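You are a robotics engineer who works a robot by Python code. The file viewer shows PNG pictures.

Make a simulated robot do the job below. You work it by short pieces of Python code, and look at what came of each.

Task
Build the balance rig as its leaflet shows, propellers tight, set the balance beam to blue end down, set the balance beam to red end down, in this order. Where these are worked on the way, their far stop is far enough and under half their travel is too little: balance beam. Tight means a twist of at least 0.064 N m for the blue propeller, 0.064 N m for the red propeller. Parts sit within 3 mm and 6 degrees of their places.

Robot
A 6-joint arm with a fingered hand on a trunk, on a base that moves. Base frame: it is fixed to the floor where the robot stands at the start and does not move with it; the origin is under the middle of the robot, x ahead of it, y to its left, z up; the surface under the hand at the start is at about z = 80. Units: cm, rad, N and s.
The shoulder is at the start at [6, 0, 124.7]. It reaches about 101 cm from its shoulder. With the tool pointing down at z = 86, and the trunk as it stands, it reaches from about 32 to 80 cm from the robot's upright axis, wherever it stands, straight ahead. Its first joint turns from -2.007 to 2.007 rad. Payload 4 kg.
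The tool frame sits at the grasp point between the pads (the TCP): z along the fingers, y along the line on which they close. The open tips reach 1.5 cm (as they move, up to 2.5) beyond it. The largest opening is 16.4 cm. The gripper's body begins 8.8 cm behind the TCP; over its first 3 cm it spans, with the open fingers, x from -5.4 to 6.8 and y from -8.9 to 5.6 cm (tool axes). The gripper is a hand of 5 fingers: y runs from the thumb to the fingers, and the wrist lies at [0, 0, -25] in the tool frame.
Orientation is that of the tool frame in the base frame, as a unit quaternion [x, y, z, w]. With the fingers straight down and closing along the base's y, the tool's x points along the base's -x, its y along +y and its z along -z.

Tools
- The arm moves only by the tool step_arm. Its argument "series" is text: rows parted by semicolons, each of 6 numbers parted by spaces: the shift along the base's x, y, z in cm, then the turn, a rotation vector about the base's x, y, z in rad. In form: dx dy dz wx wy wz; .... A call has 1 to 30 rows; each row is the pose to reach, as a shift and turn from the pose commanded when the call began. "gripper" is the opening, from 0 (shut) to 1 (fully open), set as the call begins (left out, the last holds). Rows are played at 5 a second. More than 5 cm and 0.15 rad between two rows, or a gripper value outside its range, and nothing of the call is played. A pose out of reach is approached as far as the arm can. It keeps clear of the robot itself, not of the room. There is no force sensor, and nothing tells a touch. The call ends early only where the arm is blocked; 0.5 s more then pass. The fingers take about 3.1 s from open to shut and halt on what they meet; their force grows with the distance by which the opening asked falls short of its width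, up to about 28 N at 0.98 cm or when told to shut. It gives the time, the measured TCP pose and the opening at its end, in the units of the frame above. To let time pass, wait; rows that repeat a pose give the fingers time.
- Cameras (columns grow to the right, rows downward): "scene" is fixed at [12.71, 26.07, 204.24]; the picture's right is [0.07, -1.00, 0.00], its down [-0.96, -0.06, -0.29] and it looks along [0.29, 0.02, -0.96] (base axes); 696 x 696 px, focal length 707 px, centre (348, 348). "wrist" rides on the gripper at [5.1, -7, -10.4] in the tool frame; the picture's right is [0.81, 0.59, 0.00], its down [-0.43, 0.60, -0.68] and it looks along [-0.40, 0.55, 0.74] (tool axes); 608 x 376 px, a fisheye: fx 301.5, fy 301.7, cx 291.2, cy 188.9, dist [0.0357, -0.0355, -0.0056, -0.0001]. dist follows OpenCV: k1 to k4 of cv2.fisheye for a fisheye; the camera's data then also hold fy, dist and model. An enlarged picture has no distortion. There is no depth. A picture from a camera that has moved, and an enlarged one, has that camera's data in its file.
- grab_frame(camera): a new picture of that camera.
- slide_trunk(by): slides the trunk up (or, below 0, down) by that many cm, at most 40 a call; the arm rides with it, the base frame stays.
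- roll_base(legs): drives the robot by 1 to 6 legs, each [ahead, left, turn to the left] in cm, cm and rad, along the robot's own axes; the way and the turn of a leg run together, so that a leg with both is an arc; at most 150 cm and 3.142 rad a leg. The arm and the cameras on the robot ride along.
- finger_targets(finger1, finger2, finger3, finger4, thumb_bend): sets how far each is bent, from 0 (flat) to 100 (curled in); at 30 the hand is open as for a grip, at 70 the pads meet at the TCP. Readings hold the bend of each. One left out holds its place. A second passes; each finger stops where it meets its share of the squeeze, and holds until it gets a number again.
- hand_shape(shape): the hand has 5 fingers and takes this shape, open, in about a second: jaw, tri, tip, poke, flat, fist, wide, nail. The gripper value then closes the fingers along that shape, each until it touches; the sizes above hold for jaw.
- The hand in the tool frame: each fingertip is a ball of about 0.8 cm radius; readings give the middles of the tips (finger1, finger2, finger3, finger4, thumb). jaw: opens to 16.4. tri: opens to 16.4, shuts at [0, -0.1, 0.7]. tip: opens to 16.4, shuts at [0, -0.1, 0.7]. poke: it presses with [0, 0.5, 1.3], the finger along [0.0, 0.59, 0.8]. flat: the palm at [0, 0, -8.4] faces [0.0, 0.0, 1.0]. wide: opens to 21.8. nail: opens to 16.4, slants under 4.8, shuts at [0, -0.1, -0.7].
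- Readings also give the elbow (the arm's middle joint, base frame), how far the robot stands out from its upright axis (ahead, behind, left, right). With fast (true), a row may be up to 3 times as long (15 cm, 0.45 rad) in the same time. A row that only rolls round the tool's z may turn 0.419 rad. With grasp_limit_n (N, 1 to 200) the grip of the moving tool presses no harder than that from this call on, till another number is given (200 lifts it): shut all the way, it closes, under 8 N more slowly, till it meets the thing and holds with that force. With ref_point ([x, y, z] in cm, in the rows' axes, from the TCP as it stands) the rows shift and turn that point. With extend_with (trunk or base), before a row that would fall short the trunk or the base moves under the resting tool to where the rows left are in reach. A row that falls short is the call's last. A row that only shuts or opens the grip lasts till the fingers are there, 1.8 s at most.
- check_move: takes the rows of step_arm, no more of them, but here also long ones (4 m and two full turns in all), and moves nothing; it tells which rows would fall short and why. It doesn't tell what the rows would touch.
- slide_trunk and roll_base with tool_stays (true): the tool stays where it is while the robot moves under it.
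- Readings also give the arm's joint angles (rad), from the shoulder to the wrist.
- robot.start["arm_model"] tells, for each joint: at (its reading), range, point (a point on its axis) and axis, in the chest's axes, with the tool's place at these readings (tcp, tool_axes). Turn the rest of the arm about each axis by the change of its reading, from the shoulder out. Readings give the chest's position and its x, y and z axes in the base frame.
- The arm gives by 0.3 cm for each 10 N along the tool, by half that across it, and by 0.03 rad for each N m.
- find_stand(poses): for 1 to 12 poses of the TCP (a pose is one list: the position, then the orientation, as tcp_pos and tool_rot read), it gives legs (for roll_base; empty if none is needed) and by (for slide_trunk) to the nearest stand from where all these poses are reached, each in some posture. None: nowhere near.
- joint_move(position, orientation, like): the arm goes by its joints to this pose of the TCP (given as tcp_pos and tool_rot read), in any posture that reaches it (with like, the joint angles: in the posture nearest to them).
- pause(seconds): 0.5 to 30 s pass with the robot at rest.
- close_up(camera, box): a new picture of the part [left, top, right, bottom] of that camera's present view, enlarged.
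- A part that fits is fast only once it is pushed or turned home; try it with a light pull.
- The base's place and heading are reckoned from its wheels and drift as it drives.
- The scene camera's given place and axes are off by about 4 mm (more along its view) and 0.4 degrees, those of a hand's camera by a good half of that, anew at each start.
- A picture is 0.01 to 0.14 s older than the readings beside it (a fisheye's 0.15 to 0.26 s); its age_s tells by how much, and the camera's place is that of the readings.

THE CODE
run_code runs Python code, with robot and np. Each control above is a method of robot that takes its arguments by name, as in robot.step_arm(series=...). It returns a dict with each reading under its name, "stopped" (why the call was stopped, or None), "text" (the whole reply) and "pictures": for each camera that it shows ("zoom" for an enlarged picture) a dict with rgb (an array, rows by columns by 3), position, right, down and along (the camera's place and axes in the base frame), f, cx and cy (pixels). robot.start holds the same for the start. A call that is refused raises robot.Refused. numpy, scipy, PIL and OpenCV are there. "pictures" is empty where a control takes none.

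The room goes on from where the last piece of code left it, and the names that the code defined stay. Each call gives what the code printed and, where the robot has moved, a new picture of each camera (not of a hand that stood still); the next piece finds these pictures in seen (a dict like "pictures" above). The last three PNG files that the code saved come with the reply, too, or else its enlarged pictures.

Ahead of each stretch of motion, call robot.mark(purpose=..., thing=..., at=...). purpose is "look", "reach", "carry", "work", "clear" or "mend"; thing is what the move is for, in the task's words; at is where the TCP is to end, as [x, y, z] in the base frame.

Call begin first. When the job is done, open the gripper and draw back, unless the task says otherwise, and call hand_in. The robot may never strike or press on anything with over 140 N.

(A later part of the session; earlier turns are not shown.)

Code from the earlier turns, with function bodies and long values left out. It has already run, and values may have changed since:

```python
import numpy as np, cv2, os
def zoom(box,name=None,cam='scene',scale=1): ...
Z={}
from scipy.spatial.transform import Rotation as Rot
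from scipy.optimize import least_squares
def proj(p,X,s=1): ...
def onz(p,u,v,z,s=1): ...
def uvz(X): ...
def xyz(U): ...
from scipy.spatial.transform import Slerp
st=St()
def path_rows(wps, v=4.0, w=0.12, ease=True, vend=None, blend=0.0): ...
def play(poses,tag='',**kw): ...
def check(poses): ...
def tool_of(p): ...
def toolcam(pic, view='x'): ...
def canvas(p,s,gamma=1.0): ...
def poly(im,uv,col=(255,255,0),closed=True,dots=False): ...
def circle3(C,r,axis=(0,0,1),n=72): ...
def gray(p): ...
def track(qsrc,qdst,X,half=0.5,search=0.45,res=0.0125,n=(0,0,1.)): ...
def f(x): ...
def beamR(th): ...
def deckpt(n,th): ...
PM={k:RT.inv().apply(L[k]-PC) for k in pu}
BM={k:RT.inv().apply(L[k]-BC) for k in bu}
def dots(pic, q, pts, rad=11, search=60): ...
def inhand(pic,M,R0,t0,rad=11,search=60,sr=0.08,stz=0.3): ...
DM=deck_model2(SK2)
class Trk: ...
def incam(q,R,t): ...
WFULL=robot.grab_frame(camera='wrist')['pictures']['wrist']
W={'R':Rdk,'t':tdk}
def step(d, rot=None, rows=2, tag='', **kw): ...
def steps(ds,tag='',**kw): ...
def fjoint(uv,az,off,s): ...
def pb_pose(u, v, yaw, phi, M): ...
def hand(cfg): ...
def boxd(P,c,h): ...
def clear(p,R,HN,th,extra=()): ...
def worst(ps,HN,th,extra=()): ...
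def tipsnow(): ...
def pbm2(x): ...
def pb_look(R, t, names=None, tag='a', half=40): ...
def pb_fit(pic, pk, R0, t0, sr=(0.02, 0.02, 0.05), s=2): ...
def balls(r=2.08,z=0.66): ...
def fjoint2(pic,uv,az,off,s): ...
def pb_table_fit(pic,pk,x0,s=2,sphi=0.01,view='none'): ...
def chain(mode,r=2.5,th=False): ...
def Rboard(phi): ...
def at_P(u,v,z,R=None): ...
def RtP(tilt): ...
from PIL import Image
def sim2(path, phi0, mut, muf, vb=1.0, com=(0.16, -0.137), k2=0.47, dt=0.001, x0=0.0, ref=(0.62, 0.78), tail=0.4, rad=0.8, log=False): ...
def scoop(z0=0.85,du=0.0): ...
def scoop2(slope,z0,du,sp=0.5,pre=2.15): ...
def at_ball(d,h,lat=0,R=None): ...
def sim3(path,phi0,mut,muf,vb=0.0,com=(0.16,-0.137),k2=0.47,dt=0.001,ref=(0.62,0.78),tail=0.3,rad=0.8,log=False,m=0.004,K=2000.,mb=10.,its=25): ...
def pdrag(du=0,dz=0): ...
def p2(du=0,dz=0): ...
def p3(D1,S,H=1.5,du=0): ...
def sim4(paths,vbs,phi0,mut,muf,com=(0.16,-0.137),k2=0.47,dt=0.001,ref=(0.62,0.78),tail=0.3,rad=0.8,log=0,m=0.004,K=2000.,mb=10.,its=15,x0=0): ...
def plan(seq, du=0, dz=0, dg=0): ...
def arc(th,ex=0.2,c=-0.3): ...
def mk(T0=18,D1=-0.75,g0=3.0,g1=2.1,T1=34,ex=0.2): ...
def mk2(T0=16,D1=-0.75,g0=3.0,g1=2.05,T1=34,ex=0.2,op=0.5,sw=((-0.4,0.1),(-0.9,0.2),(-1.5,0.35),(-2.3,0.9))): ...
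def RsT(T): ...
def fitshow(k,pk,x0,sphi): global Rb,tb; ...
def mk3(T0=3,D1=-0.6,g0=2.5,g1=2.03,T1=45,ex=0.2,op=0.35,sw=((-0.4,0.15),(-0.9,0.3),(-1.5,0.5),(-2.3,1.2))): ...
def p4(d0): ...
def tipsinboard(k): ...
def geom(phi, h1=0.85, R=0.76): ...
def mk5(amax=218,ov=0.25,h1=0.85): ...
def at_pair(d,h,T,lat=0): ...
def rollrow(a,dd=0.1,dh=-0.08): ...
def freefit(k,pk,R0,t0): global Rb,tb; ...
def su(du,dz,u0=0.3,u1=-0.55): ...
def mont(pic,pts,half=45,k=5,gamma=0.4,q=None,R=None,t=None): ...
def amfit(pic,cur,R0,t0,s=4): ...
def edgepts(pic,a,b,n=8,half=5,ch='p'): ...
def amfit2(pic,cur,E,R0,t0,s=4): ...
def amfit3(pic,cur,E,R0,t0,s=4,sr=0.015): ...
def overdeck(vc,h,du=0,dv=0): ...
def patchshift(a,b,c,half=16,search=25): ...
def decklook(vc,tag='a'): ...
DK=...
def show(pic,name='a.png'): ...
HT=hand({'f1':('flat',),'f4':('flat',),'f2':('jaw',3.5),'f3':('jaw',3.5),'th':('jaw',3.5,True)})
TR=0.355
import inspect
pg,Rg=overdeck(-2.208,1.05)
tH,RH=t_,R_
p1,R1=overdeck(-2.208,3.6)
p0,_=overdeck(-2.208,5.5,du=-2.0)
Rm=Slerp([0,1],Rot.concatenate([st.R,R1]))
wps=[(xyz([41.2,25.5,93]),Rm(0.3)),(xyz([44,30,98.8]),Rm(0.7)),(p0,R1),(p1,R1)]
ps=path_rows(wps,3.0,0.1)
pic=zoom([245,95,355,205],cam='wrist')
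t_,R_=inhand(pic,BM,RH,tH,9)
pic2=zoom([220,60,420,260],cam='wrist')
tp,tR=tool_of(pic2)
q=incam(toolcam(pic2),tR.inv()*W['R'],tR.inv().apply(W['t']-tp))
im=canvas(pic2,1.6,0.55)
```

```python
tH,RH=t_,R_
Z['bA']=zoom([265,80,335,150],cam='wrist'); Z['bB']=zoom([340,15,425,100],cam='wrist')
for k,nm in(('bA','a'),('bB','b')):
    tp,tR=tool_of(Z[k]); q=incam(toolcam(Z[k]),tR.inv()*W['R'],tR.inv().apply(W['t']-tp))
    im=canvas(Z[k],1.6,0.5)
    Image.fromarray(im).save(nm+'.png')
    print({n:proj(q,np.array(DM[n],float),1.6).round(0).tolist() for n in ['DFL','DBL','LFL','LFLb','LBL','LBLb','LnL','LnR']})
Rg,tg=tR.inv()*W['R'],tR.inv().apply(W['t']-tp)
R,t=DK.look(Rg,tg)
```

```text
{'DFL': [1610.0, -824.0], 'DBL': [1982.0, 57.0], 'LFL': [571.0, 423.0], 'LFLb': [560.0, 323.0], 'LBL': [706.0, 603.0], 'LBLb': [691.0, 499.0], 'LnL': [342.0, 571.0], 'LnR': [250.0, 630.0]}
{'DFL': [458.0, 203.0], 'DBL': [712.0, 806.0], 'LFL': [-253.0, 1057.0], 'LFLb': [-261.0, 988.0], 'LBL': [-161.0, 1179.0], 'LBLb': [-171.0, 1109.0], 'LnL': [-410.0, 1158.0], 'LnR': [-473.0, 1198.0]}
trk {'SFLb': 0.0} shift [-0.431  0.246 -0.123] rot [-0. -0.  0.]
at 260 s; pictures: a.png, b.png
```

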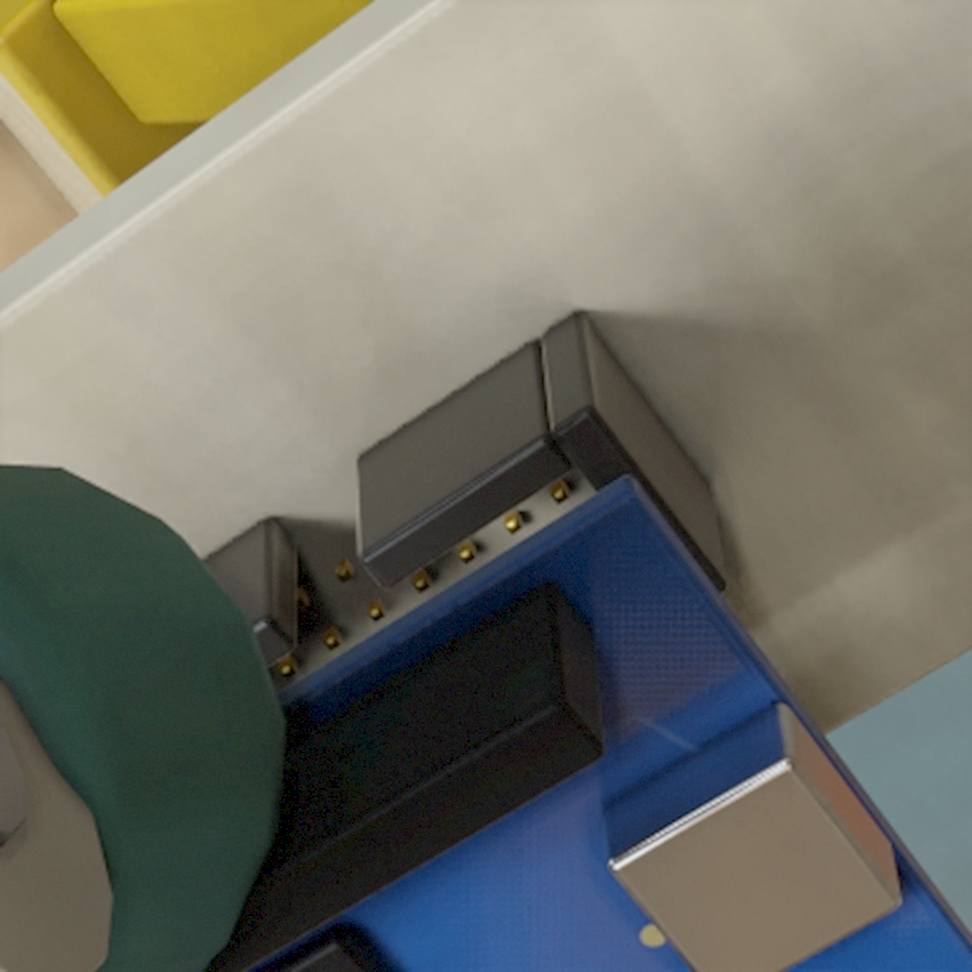

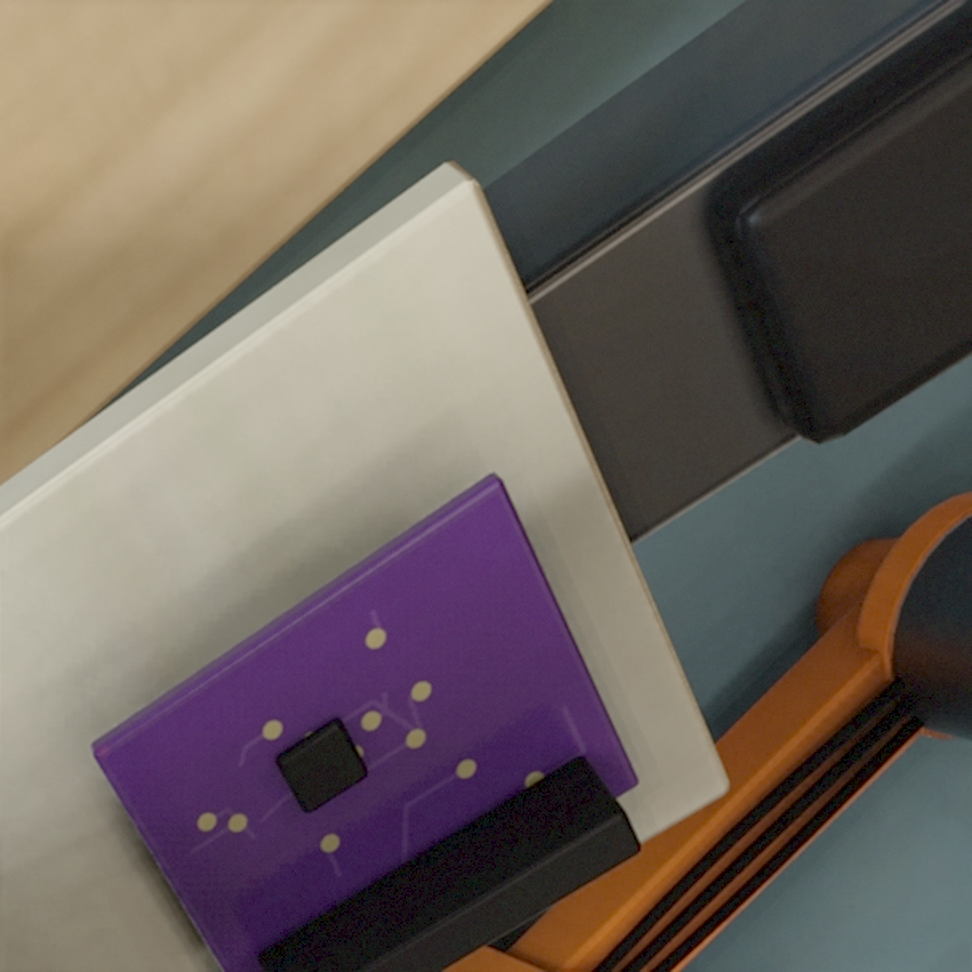

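```python
def pnp2(items,model,R0,t0,st_=0.5,sr=0.01,px=1.5):
    def f(x):
        R=R0*Rot.from_rotvec(x[3:]); t=t0+R0.apply(x[:3])
        return np.concatenate([(np.atleast_2d(proj(toolcam(p),R.apply(np.array([model[k] for k in pk],float))+t,s))-np.array(list(pk.values()),float)).ravel()/px for p,s,pk in items]+[x[:3]/st_,x[3:]/sr])
    r=least_squares(f,np.zeros(6),x_scale=[1,1,1,.1,.1,.1]); sd=np.sqrt(np.diag(np.linalg.inv(r.jac.T@r.jac)))
    print('pnp shift',r.x[:3],'rot',r.x[3:],'res',dict(zip([k for _,_,pk in items for k in pk],(r.fun[:-6]*px).reshape(-1,2).round(1).tolist())),'sd',sd)
    return R0*Rot.from_rotvec(r.x[3:]),t0+R0.apply(r.x[:3])
its=[(Z['bA'],1.6,{'LFL':(591,407),'LFLb':(581,311),'LBL':(725,586),'LnL':(363,559),'LFLs':(549,433),'LnR':(270,618)}),(Z['bB'],1.6,{'DFL':(476,180),'DBL':(730,793)})]
for sr in(0.002,0.005,0.02):
    R,t=pnp2(its,DM,Rg,tg,sr=sr)
    print('board off',R.inv().apply(tH-t)-[0,-2.208,0],(R.inv()*RH).as_rotvec())
R,t=pnp2(its,DM,Rg,tg,sr=0.005)
q=incam(toolcam(Z['bB']),R,t); d=dots(Z['bB'],q,{k:v+[0,2.913,1.05] for k,v in PM.items()},7,30)
PD={k:onz(q,u,1.05) for k,u in d.items()} if True else None
print({k:(PD[k]-PM[k]-[0,2.913,1.05]).round(3) for k in PD})
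```

```text
pnp shift [-0.028  0.116  0.033] rot [-0.001 -0.     0.003] res {'LFL': [-0.2, 0.9], 'LFLb': [-1.6, -3.0], 'LBL': [1.6, 2.4], 'LnL': [-1.9, -1.6], 'LFLs': [2.8, 0.3], 'LnR': [-1.6, -0.3], 'DFL': [-0.0, 3.0], 'DBL': [1.2, -1.7]} sd [0.007 0.003 0.013 0.002 0.002 0.001]
board off [-0.097 -0.159  3.589] [ 0.005 -0.003 -0.01 ]
pnp shift [-0.027  0.116  0.034] rot [-0.003 -0.003  0.003] res {'LFL': [-0.1, 0.7], 'LFLb': [-1.5, -2.6], 'LBL': [1.8, 2.6], 'LnL': [-1.8, -1.5], 'LFLs': [2.8, 0.2], 'LnR': [-1.5, -0.1], 'DFL': [-0.8, 2.4], 'DBL': [1.2, -1.9]} sd [0.007 0.003 0.014 0.003 0.004 0.002]
board off [-0.09  -0.164  3.585] [ 0.006 -0.    -0.01 ]
pnp shift [-0.026  0.116  0.04 ] rot [-0.006 -0.007  0.003] res {'LFL': [0.0, 0.3], 'LFLb': [-1.4, -2.1], 'LBL': [1.9, 2.8], 'LnL': [-1.9, -1.5], 'LFLs': [3.0, -0.2], 'LnR': [-1.6, 0.1], 'DFL': [-1.3, 2.0], 'DBL': [1.3, -1.5]} sd [0.008 0.003 0.016 0.005 0.005 0.002]
board off [-0.074 -0.174  3.573] [ 0.009  0.004 -0.01 ]
pnp shift [-0.027  0.116  0.034] rot [-0.003 -0.003  0.003] res {'LFL': [-0.1, 0.7], 'LFLb': [-1.5, -2.6], 'LBL': [1.8, 2.6], 'LnL': [-1.8, -1.5], 'LFLs': [2.8, 0.2], 'LnR': [-1.5, -0.1], 'DFL': [-0.8, 2.4], 'DBL': [1.2, -1.9]} sd [0.007 0.003 0.014 0.003 0.004 0.002]
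Traceback (most recent call last):
  File "code253", line 14, in <module>
    PD={k:onz(q,u,1.05) for k,u in d.items()} if True else None
          ~~~^^^^^^^^^^
TypeError: onz() missing 1 required positional argument: 'z'
at 260 s; pictures: none, as the robot has not moved
```

```python
PD={k:np.array(onz(q,u[0],u[1],1.05)) for k,u in d.items()}
print({k:(PD[k]-PM[k]-[0,2.913,1.05]).round(3).tolist() for k in PD})
DK=Trk([(Z['bA'],{n:DM[n] for n in('LFL','LFLb','LnL')}),(Z['bB'],{n:DM[n] for n in('DFL','DBL')})],R,t)
W['R']=tR*R; W['t']=tp+tR.apply(t); print(uvz(W['t']))
def blook(tag='a'):
    global tH,RH
    pic=zoom([245,95,355,205],cam='wrist'); tH,RH=inhand(pic,BM,RH,tH,9); tp,tR=tool_of(pic)
    Rg,tg=tR.inv()*W['R'],tR.inv().apply(W['t']-tp)
    R,t=DK.look(Rg,tg,size=48)
    pb=DK.pics[1]; q=incam(toolcam(pb),R,t); d=dots(pb,q,PD,7,30)
    print('purple dots res',np.array([d[k]-proj(q,PD[k]) for k in d]).mean(0),len(d))
    o=R.inv().apply(tH-t)-[0,-2.208,0]; a=(R.inv()*RH).as_rotvec()
    tl=-R.inv().apply(t); cm=W['R'].inv().apply(st.p-W['t'])
    print('BOARD off',o,'rot',a,'plug tip off',o[:2]+np.cross(a,[0,0,-0.935])[:2],'tool-cmd',tl-cm)
    ims=[canvas(pic,1.0,0.5)]
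    for p_ in DK.pics:
        im=canvas(p_,1.0,0.5); q=incam(toolcam(p_),DK.R,DK.t)
        for g_ in(['DBR','DFR','DFL','DBL'],['LBR','LFR','LFL','LBL']): poly(im,proj(q,np.array([DM[n] for n in g_],float),1))
        ims.append(im)
    Image.fromarray(np.hstack(ims)).save(tag+'.png'); return o,a
step([0.09,0.164,-1.25],rot=[-0.005,0,0.01],rows=3,tag='lower')
o,a=blook()
```

```text
{'pp1': [0.007, 0.048, 0.0], 'pp2': [0.018, 0.045, 0.0], 'pp3': [0.017, 0.052, 0.0], 'pp4': [0.014, 0.039, 0.0], 'pp5': [0.016, 0.04, 0.0], 'pp6': [0.01, 0.043, 0.0], 'pp7': [0.012, 0.049, 0.0], 'pp8': [0.011, 0.05, 0.0], 'pp9': [0.013, 0.05, 0.0]}
[50.493 36.81  94.526]
lower t 261.4 stopped None uvz [50.778 33.625 96.77 ] err(uvz) [-0.047  0.042  0.179] rot err [-0.001 -0.003 -0.002] open 9.82
inhand n 7 shift [-0. -0. -0.] rot [ 0. -0. -0.] res 0.22 sd [0.005 0.003 0.007 0.001 0.001 0.001]
trk {'LFLb': 0.3, 'DFL': 0.4, 'DBL': 0.5} shift [-0.028 -0.03  -0.131] rot [-0.004  0.003  0.001]
purple dots res [-0.232  1.432] 9
BOARD off [0.044 0.11  2.351] rot [ 0.007 -0.003 -0.001] plug tip off [0.047 0.116] tool-cmd [-0.105  0.13   0.185]
at 261 s; pictures: scene, wrist, a.png
```

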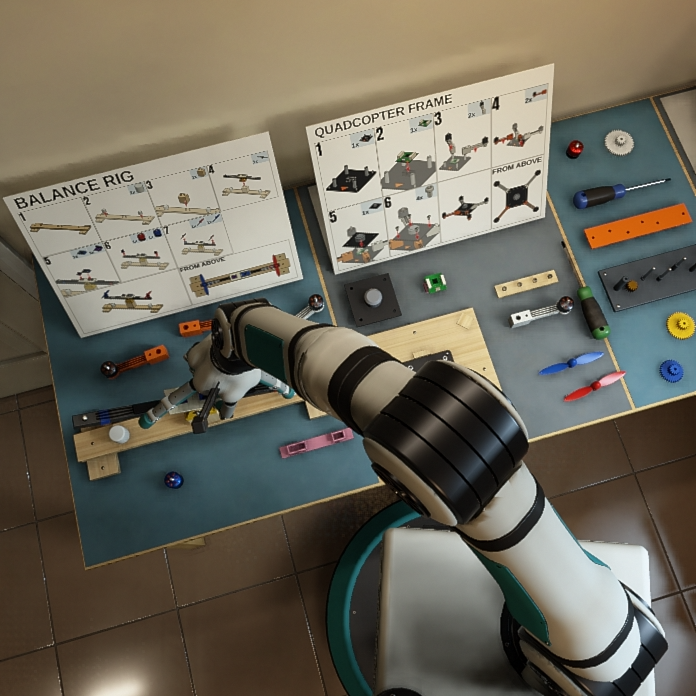

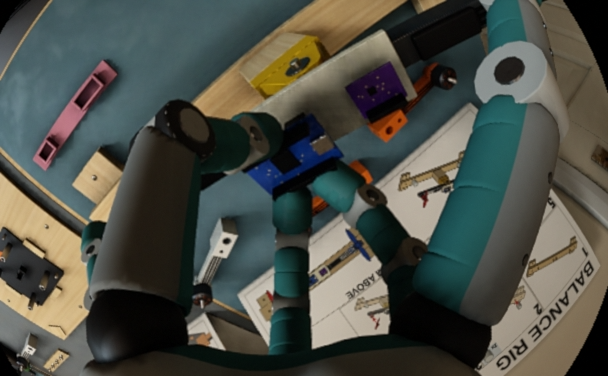

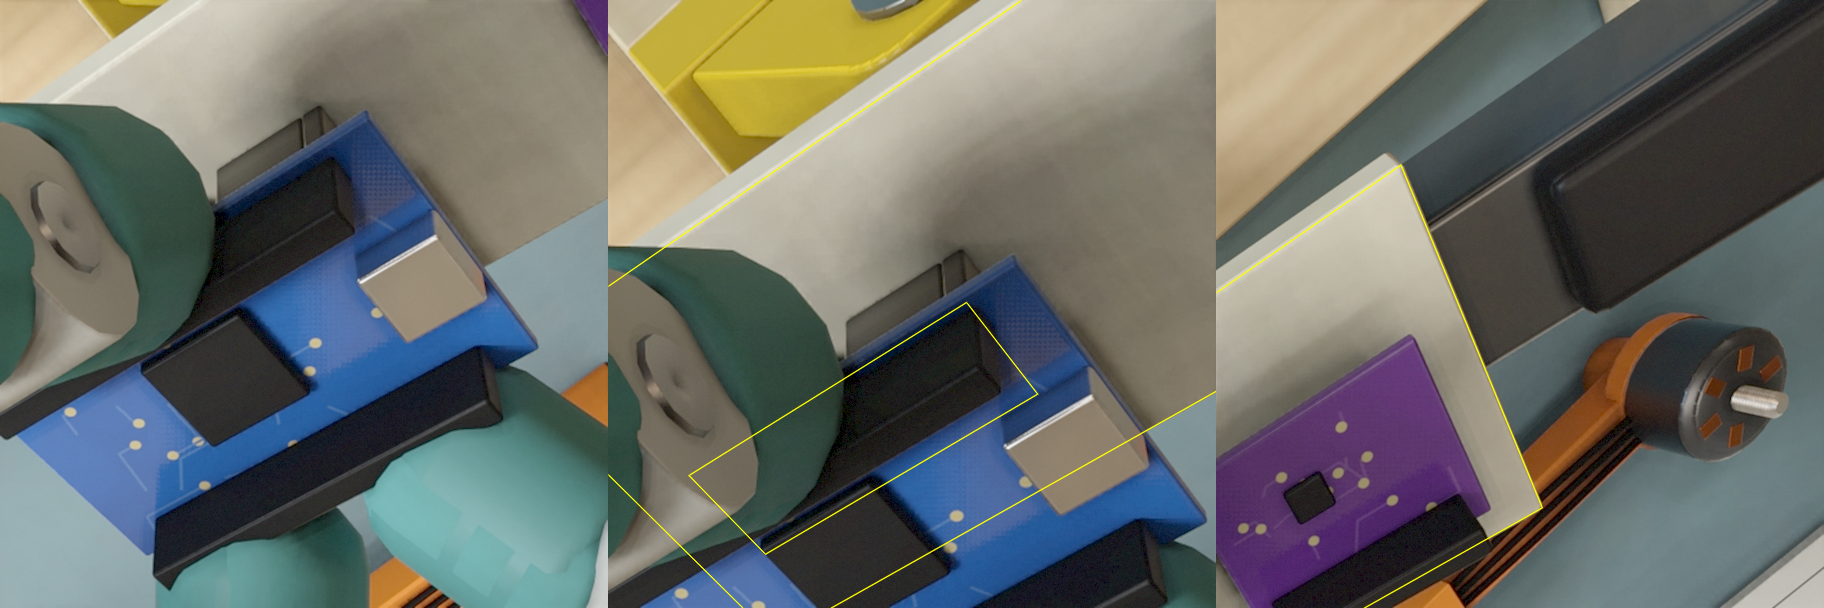

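```python
step([-0.047,-0.112,-0.45],rot=[-0.004,0.002,0],rows=2,tag='lower')
o,a=blook()
```

```text
lower t 262.3 stopped None uvz [50.703 33.832 96.27 ] err(uvz) [-0.078  0.196  0.139] rot err [-0.005  0.002 -0.002] open 9.82
inhand n 7 shift [-0.017  0.002  0.005] rot [-0.002  0.003  0.003] res 0.16 sd [0.005 0.003 0.007 0.001 0.001 0.001]
trk {'LFLb': 0.1, 'DFL': 0.2} shift [-0.134 -0.144 -0.216] rot [ 0.002  0.    -0.055]
purple dots res [15.65   4.873] 9
BOARD off [0.349 0.222 1.977] rot [-0.013  0.007  0.057] plug tip off [0.343 0.21 ] tool-cmd [0.272 0.375 0.256]
at 262 s; pictures: scene, wrist, a.png
```

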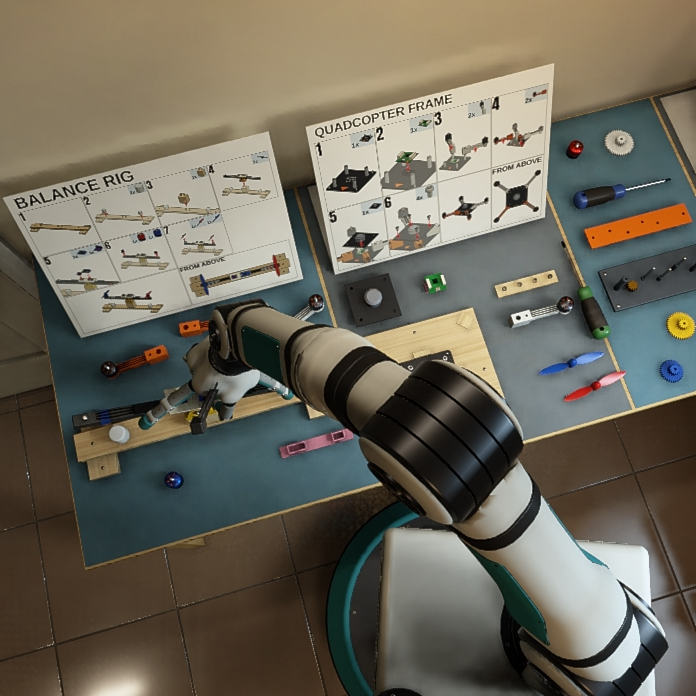

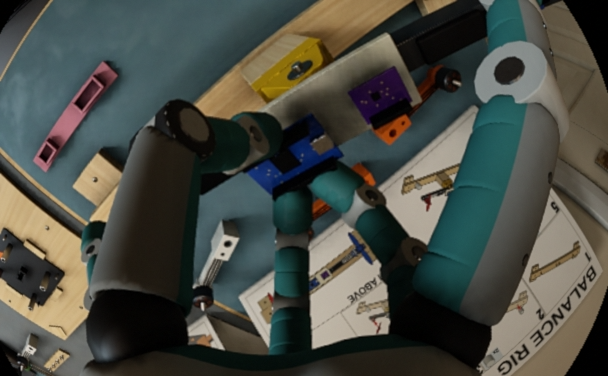

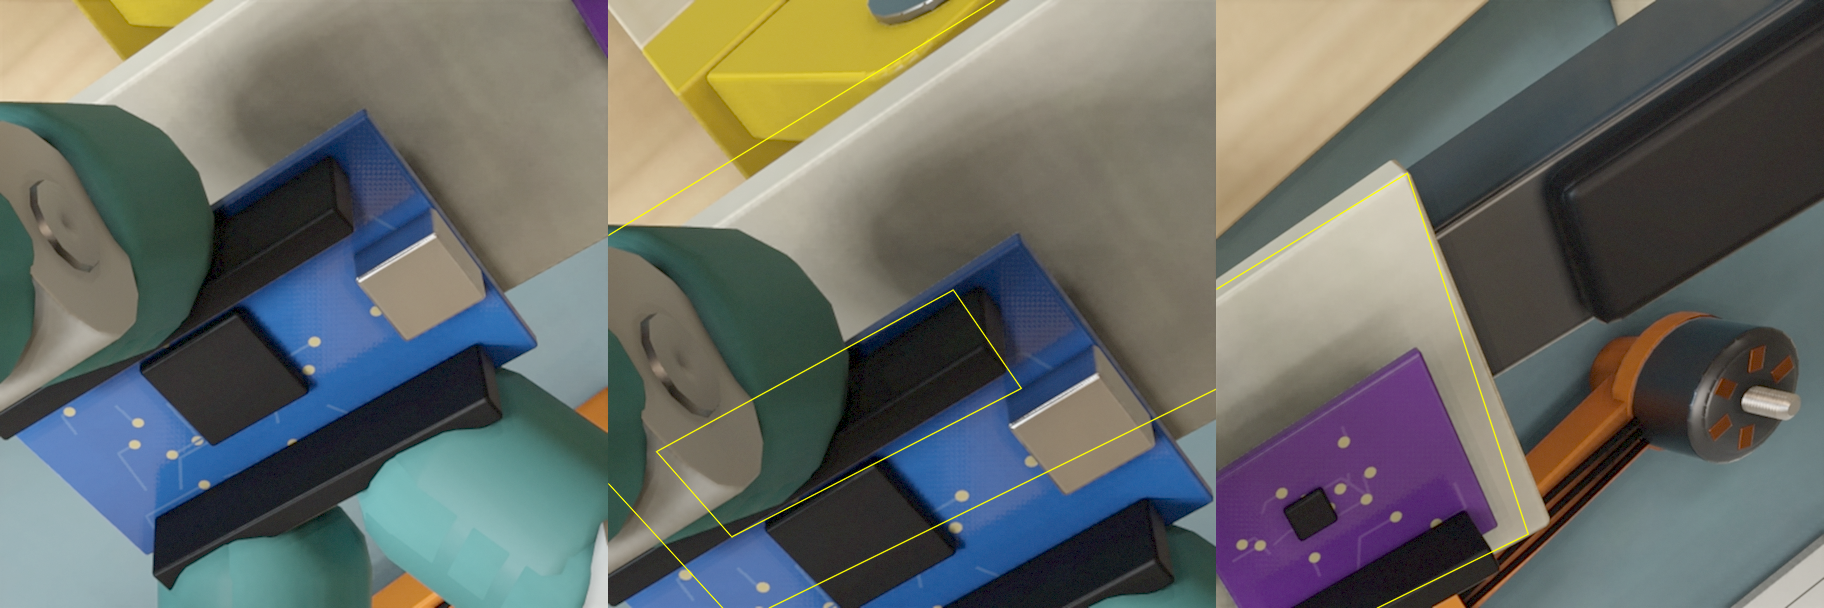

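```python
def edgepts(pic,q,P0,P1,n=8,w=14,sign=0):
    # sub-pixel edge positions across the projected line
    g=cv2.GaussianBlur(gray(pic).astype(np.float32),(0,0),1.2); out=[]
    for s in np.linspace(0,1,n):
        X=P0+(P1-P0)*s; c=proj(q,X); c2=proj(q,X+(P1-P0)*0.01); tdir=(c2-c)/np.linalg.norm(c2-c); nn=np.array([-tdir[1],tdir[0]])
        if not(30<c[0]<578 and 30<c[1]<578): continue
        tt=np.arange(-w,w+0.01,0.25); pr=0
        for k in range(-6,7,2):
            uv=(c+k*tdir+np.outer(tt,nn)).astype(np.float32); pr=pr+cv2.remap(g,uv[None,:,0],uv[None,:,1],cv2.INTER_CUBIC)[0]
        gr=np.gradient(pr); gr=np.abs(gr) if sign==0 else gr*sign
        out.append((X,c+tt[gr.argmax()]*nn,nn))
    return out
Z['pB']=DK.items[1][0]
def dpose(tp,tR,tag='a'):
    Rg,tg=tR.inv()*W['R'],tR.inv().apply(W['t']-tp)
    c=proj(toolcam(WFULL),Rg.apply([0,3.6,0.5])+tg); pb=zoom([int(c[0]-42),int(c[1]-42),int(c[0]+42),int(c[1]+42)],cam='wrist')
    qd=incam(toolcam(pb),Rg,tg); qs=incam(toolcam(Z['pB']),DK.R0,DK.t0)
    d=dots(pb,qd,PD,7,50); obs=[(PD[k],u,0.3) for k,u in d.items()]
    for n in('DFL','DBL'):
        uv,s_=track(qs,qd,np.array(DM[n],float),0.3,0.4,0.008); print(n,round(s_,2),end=' ')
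        if s_>0.7: obs.append((np.array(DM[n],float),uv,0.5))
    def g(x):
        R=Rg*Rot.from_rotvec(x[3:]); t=tg+Rg.apply(x[:3])
        return np.concatenate([(proj(toolcam(pb),R.apply(X)+t)-u)/s for X,u,s in obs]+[x[:3]/0.3,x[3:]/0.003])
    r=least_squares(g,np.zeros(6),x_scale=[1,1,1,.05,.05,.05],loss='soft_l1'); sd=np.sqrt(np.diag(np.linalg.inv(r.jac.T@r.jac)))
    print('shift',r.x[:3],'rot',r.x[3:],'res',np.abs(r.fun[:-6]).max().round(1),'sd',sd)
    return Rg*Rot.from_rotvec(r.x[3:]),tg+Rg.apply(r.x[:3]),pb
def blook(tag='a'):
    global tH,RH
    pic=zoom([245,95,355,205],cam='wrist'); tH,RH=inhand(pic,BM,RH,tH,9); tp,tR=tool_of(pic)
    R,t,pb=dpose(tp,tR)
    o=R.inv().apply(tH-t)-[0,-2.208,0]; a=(R.inv()*RH).as_rotvec()
    tl=-R.inv().apply(t); cm=W['R'].inv().apply(st.p-W['t'])
    print('BOARD off',o,'rot',a,'plug tip off',o[:2]+np.cross(a,[0,0,-0.935])[:2],'tool-cmd',tl-cm)
    ims=[]
    for p_ in (pic,pb):
        im=canvas(p_,1.0,0.5); q=incam(toolcam(p_),R,t)
        for g_ in(['DBR','DFR','DFL','DBL'],['LBR','LFR','LFL','LBL']): poly(im,proj(q,np.array([DM[n] for n in g_],float),1))
        ims.append(im)
    Image.fromarray(np.hstack(ims)).save(tag+'.png'); return o,a
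o,a=blook(); o,a=blook()
```

```text
inhand n 7 shift [-0.  0.  0.] rot [ 0. -0.  0.] res 0.16 sd [0.005 0.003 0.007 0.001 0.001 0.001]
DFL 0.98 DBL 0.74 shift [-0.037 -0.038 -0.029] rot [-0.     0.067 -0.004] res 125.2 sd [0.067 0.004 0.066 0.003 0.022 0.004]
BOARD off [0.031 0.097 1.791] rot [-0.01  -0.059  0.005] plug tip off [0.086 0.087] tool-cmd [-0.109  0.237  0.081]
inhand n 7 shift [-0. -0.  0.] rot [ 0. -0.  0.] res 0.16 sd [0.005 0.003 0.007 0.001 0.001 0.001]
DFL 0.93 DBL 0.74 shift [ 0.135 -0.045 -0.188] rot [-0.004  0.01  -0.001] res 36.1 sd [0.017 0.005 0.024 0.004 0.006 0.002]
BOARD off [-0.047  0.095  1.936] rot [-0.007 -0.003  0.003] plug tip off [-0.045  0.089] tool-cmd [-0.137  0.232  0.217]
at 262 s; pictures: a.png
```

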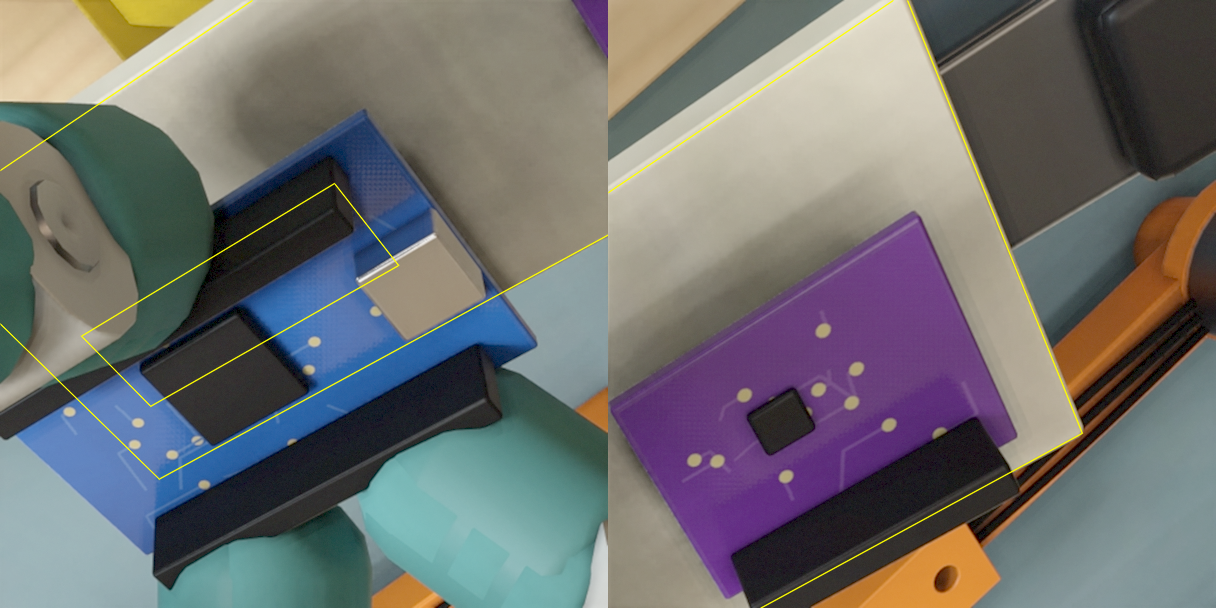

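```python
src=inspect.getsource(dpose).replace("[0,3.6,0.5]","[-0.45,3.7,0.3]").replace("42","48")
exec(src)
o,a=blook(); o,a=blook()
```

```text
inhand n 7 shift [ 0. -0. -0.] rot [-0. -0.  0.] res 0.16 sd [0.005 0.003 0.007 0.001 0.001 0.001]
DFL 0.99 DBL 0.74 shift [ 0.115 -0.046 -0.159] rot [-0.005  0.018  0.001] res 26.5 sd [0.012 0.004 0.022 0.004 0.007 0.002]
BOARD off [-0.044  0.094  1.904] rot [-0.005 -0.01   0.001] plug tip off [-0.035  0.089] tool-cmd [-0.14   0.23   0.186]
inhand n 7 shift [-0.     0.     0.001] rot [0. 0. 0.] res 0.16 sd [0.005 0.003 0.007 0.001 0.001 0.001]
DFL 0.99 DBL 0.74 shift [ 0.114 -0.046 -0.158] rot [-0.005  0.018  0.001] res 26.6 sd [0.012 0.004 0.022 0.004 0.007 0.002]
BOARD off [-0.044  0.095  1.904] rot [-0.005 -0.01   0.001] plug tip off [-0.035  0.09 ] tool-cmd [-0.14   0.229  0.185]
at 262 s; pictures: a.png
```

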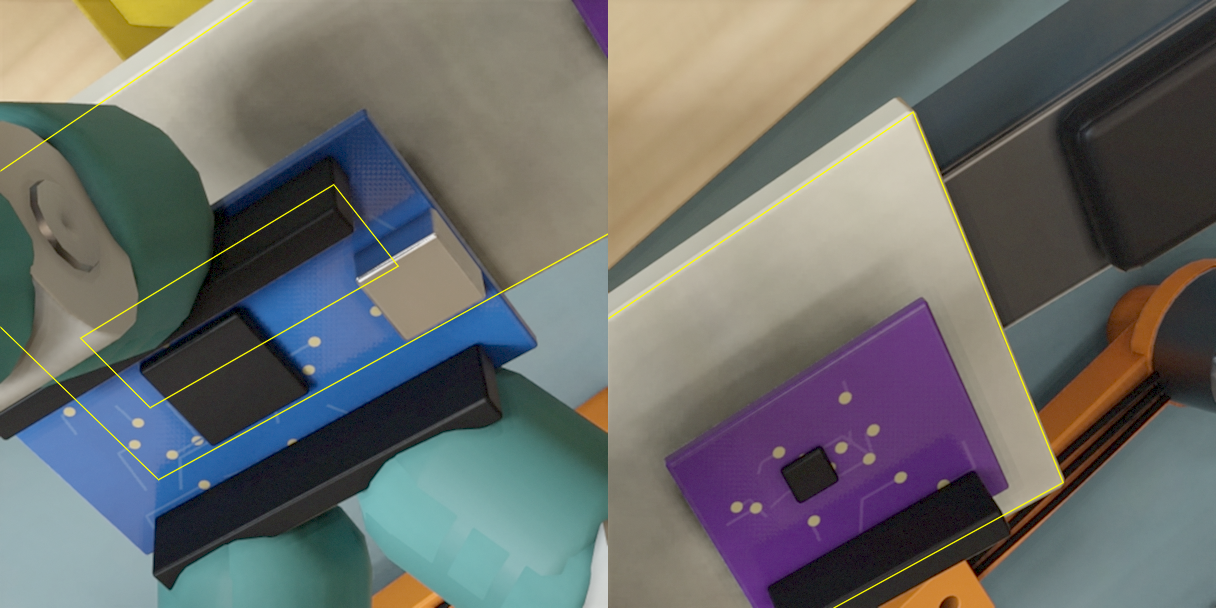

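```python
exec(inspect.getsource(dpose).replace("s_>0.7","s_>0.85")) if False else exec(src.replace("s_>0.7","s_>0.85"))
steps([[0.04,-0.10,-0.02],[0.04,-0.10,-0.15],[0.04,-0.10,-0.3]],'mouth')
o,a=blook()
```

```text
mouth t 263.0 stopped None uvz [50.59  33.692 96.21 ] err(uvz) [-0.233  0.046  0.395] rot err [-0.005  0.002 -0.002] open 9.82
inhand n 7 shift [-0.011  0.012  0.008] rot [0.012 0.001 0.001] res 0.23 sd [0.005 0.003 0.007 0.001 0.001 0.001]
DFL 0.99 DBL 0.73 shift [-0.033 -0.039 -0.102] rot [-0.001  0.002  0.002] res 2.5 sd [0.013 0.003 0.021 0.003 0.003 0.002]
BOARD off [-0.027  0.006  1.788] rot [0.004 0.008 0.002] plug tip off [-0.035  0.01 ] tool-cmd [-0.137  0.231  0.358]
at 263 s; pictures: scene, wrist, a.png
```

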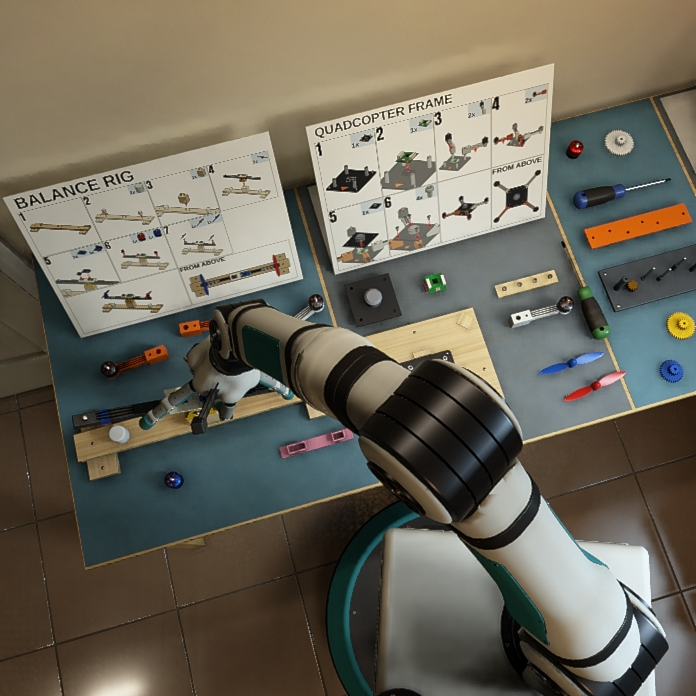

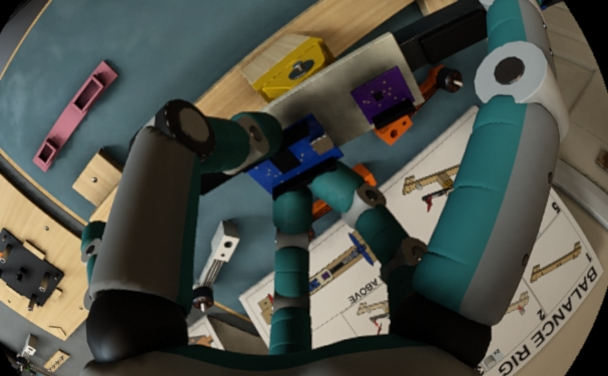

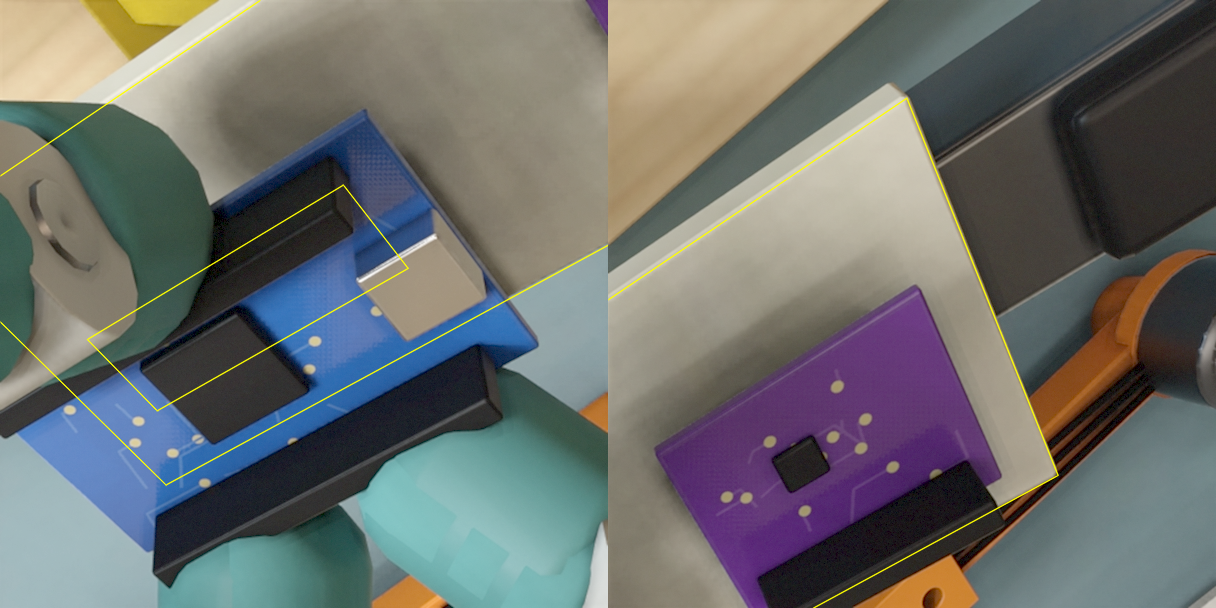

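```python
steps([[0.06,-0.05,-0.02],[0.11,-0.10,-0.05]],'drag')
o,a=blook()
```

```text
drag t 263.6 stopped None uvz [50.743 33.616 96.1  ] err(uvz) [-0.19   0.046  0.366] rot err [-0.005  0.005  0.001] open 9.82
inhand n 7 shift [-0.004  0.009  0.008] rot [0.009 0.002 0.001] res 0.35 sd [0.005 0.003 0.007 0.001 0.001 0.001]
DFL 0.99 DBL 0.74 shift [ 0.022 -0.08  -0.08 ] rot [-0.001  0.002  0.002] res 3.0 sd [0.014 0.003 0.021 0.003 0.003 0.002]
BOARD off [-0.03  -0.026  1.76 ] rot [0.013 0.01  0.003] plug tip off [-0.039 -0.014] tool-cmd [-0.246  0.291  0.372]
at 264 s; pictures: scene, wrist, a.png
```

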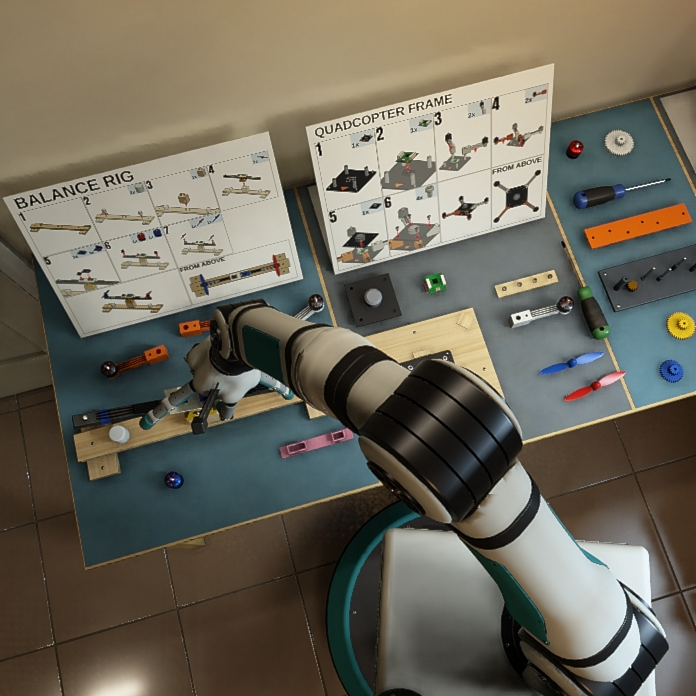

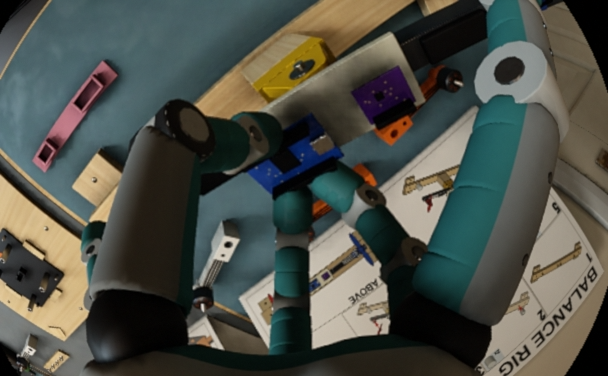

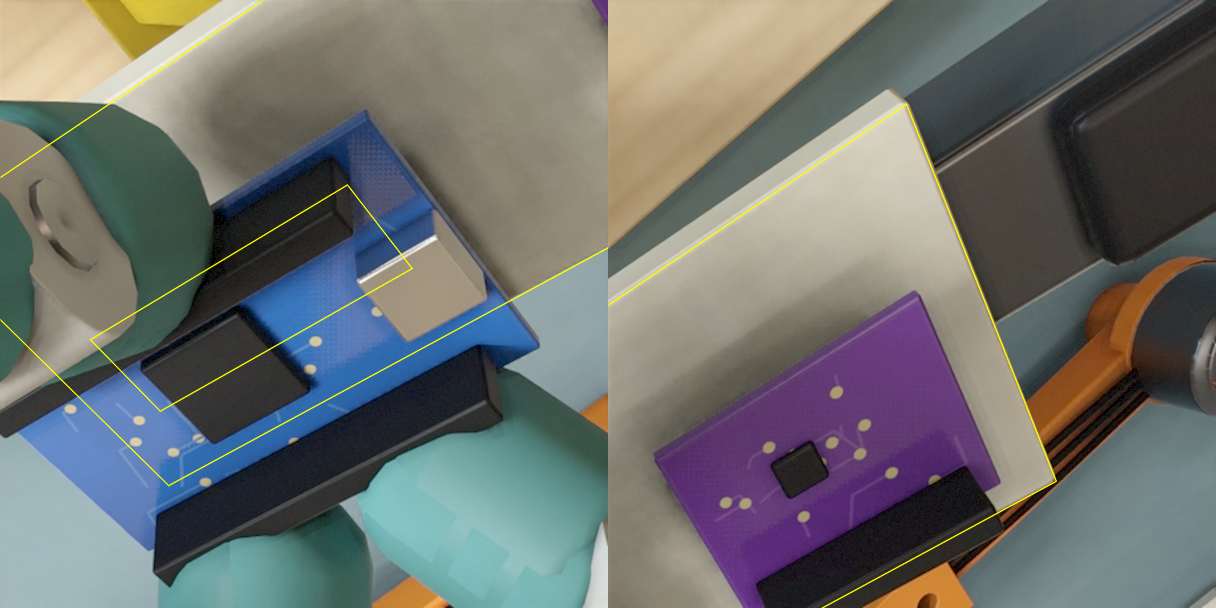

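```python
steps([[0.08,0.01,0.0],[0.15,0.02,0.0]],'drag')
o,a=blook()
```

```text
drag t 264.1 stopped None uvz [50.784 33.612 96.1  ] err(uvz) [-0.299  0.023  0.359] rot err [-0.006  0.006  0.001] open 9.81
inhand n 7 shift [-0.024  0.015  0.013] rot [0.004 0.    0.002] res 0.32 sd [0.005 0.003 0.007 0.001 0.001 0.001]
DFL 0.99 DBL 0.75 shift [0.089 0.067 0.022] rot [-0.001  0.003  0.002] res 4.3 sd [0.014 0.003 0.022 0.003 0.004 0.002]
BOARD off [-0.025 -0.03   1.717] rot [0.017 0.013 0.006] plug tip off [-0.037 -0.014] tool-cmd [-0.365  0.252  0.314]
at 264 s; pictures: scene, wrist, a.png
```

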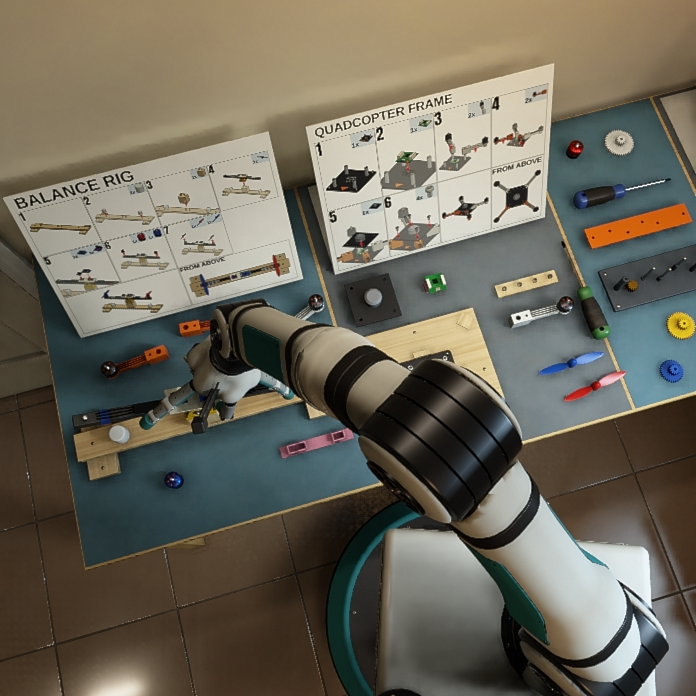

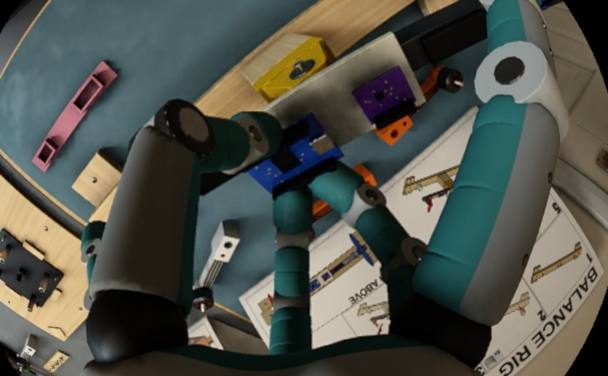

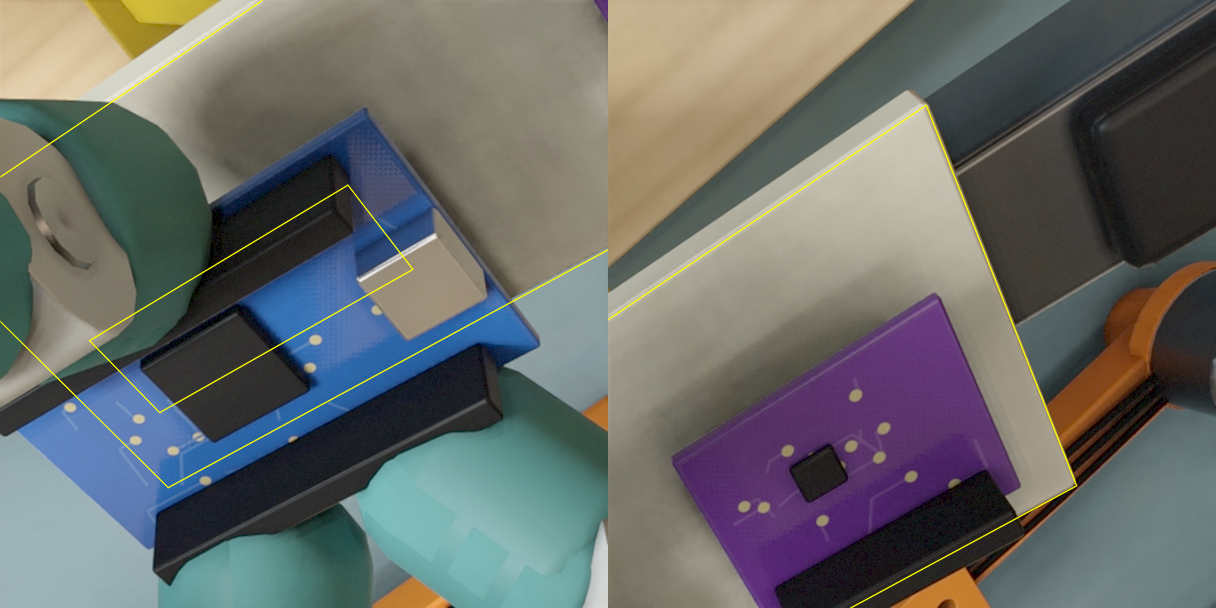

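```python
steps([[-0.14,0.06,-0.08],[-0.24,0.10,-0.28],[-0.25,0.10,-0.52]],'in')
o,a=blook()
```

```text
in t 264.9 stopped None uvz [50.748 33.838 95.95 ] err(uvz) [-0.086 -0.024  0.663] rot err [-0.004  0.004 -0.002] open 9.81
inhand n 7 shift [-0.013 -0.014  0.019] rot [-0.005 -0.001  0.001] res 0.28 sd [0.005 0.003 0.007 0.001 0.001 0.001]
DFL 0.98 DBL 0.73 shift [-0.037  0.041 -0.137] rot [-0.002  0.002  0.003] res 3.8 sd [0.013 0.004 0.021 0.003 0.003 0.002]
BOARD off [-0.025 -0.015  1.54 ] rot [0.011 0.007 0.007] plug tip off [-0.032 -0.005] tool-cmd [-0.106  0.181  0.641]
at 265 s; pictures: scene, wrist, a.png
```

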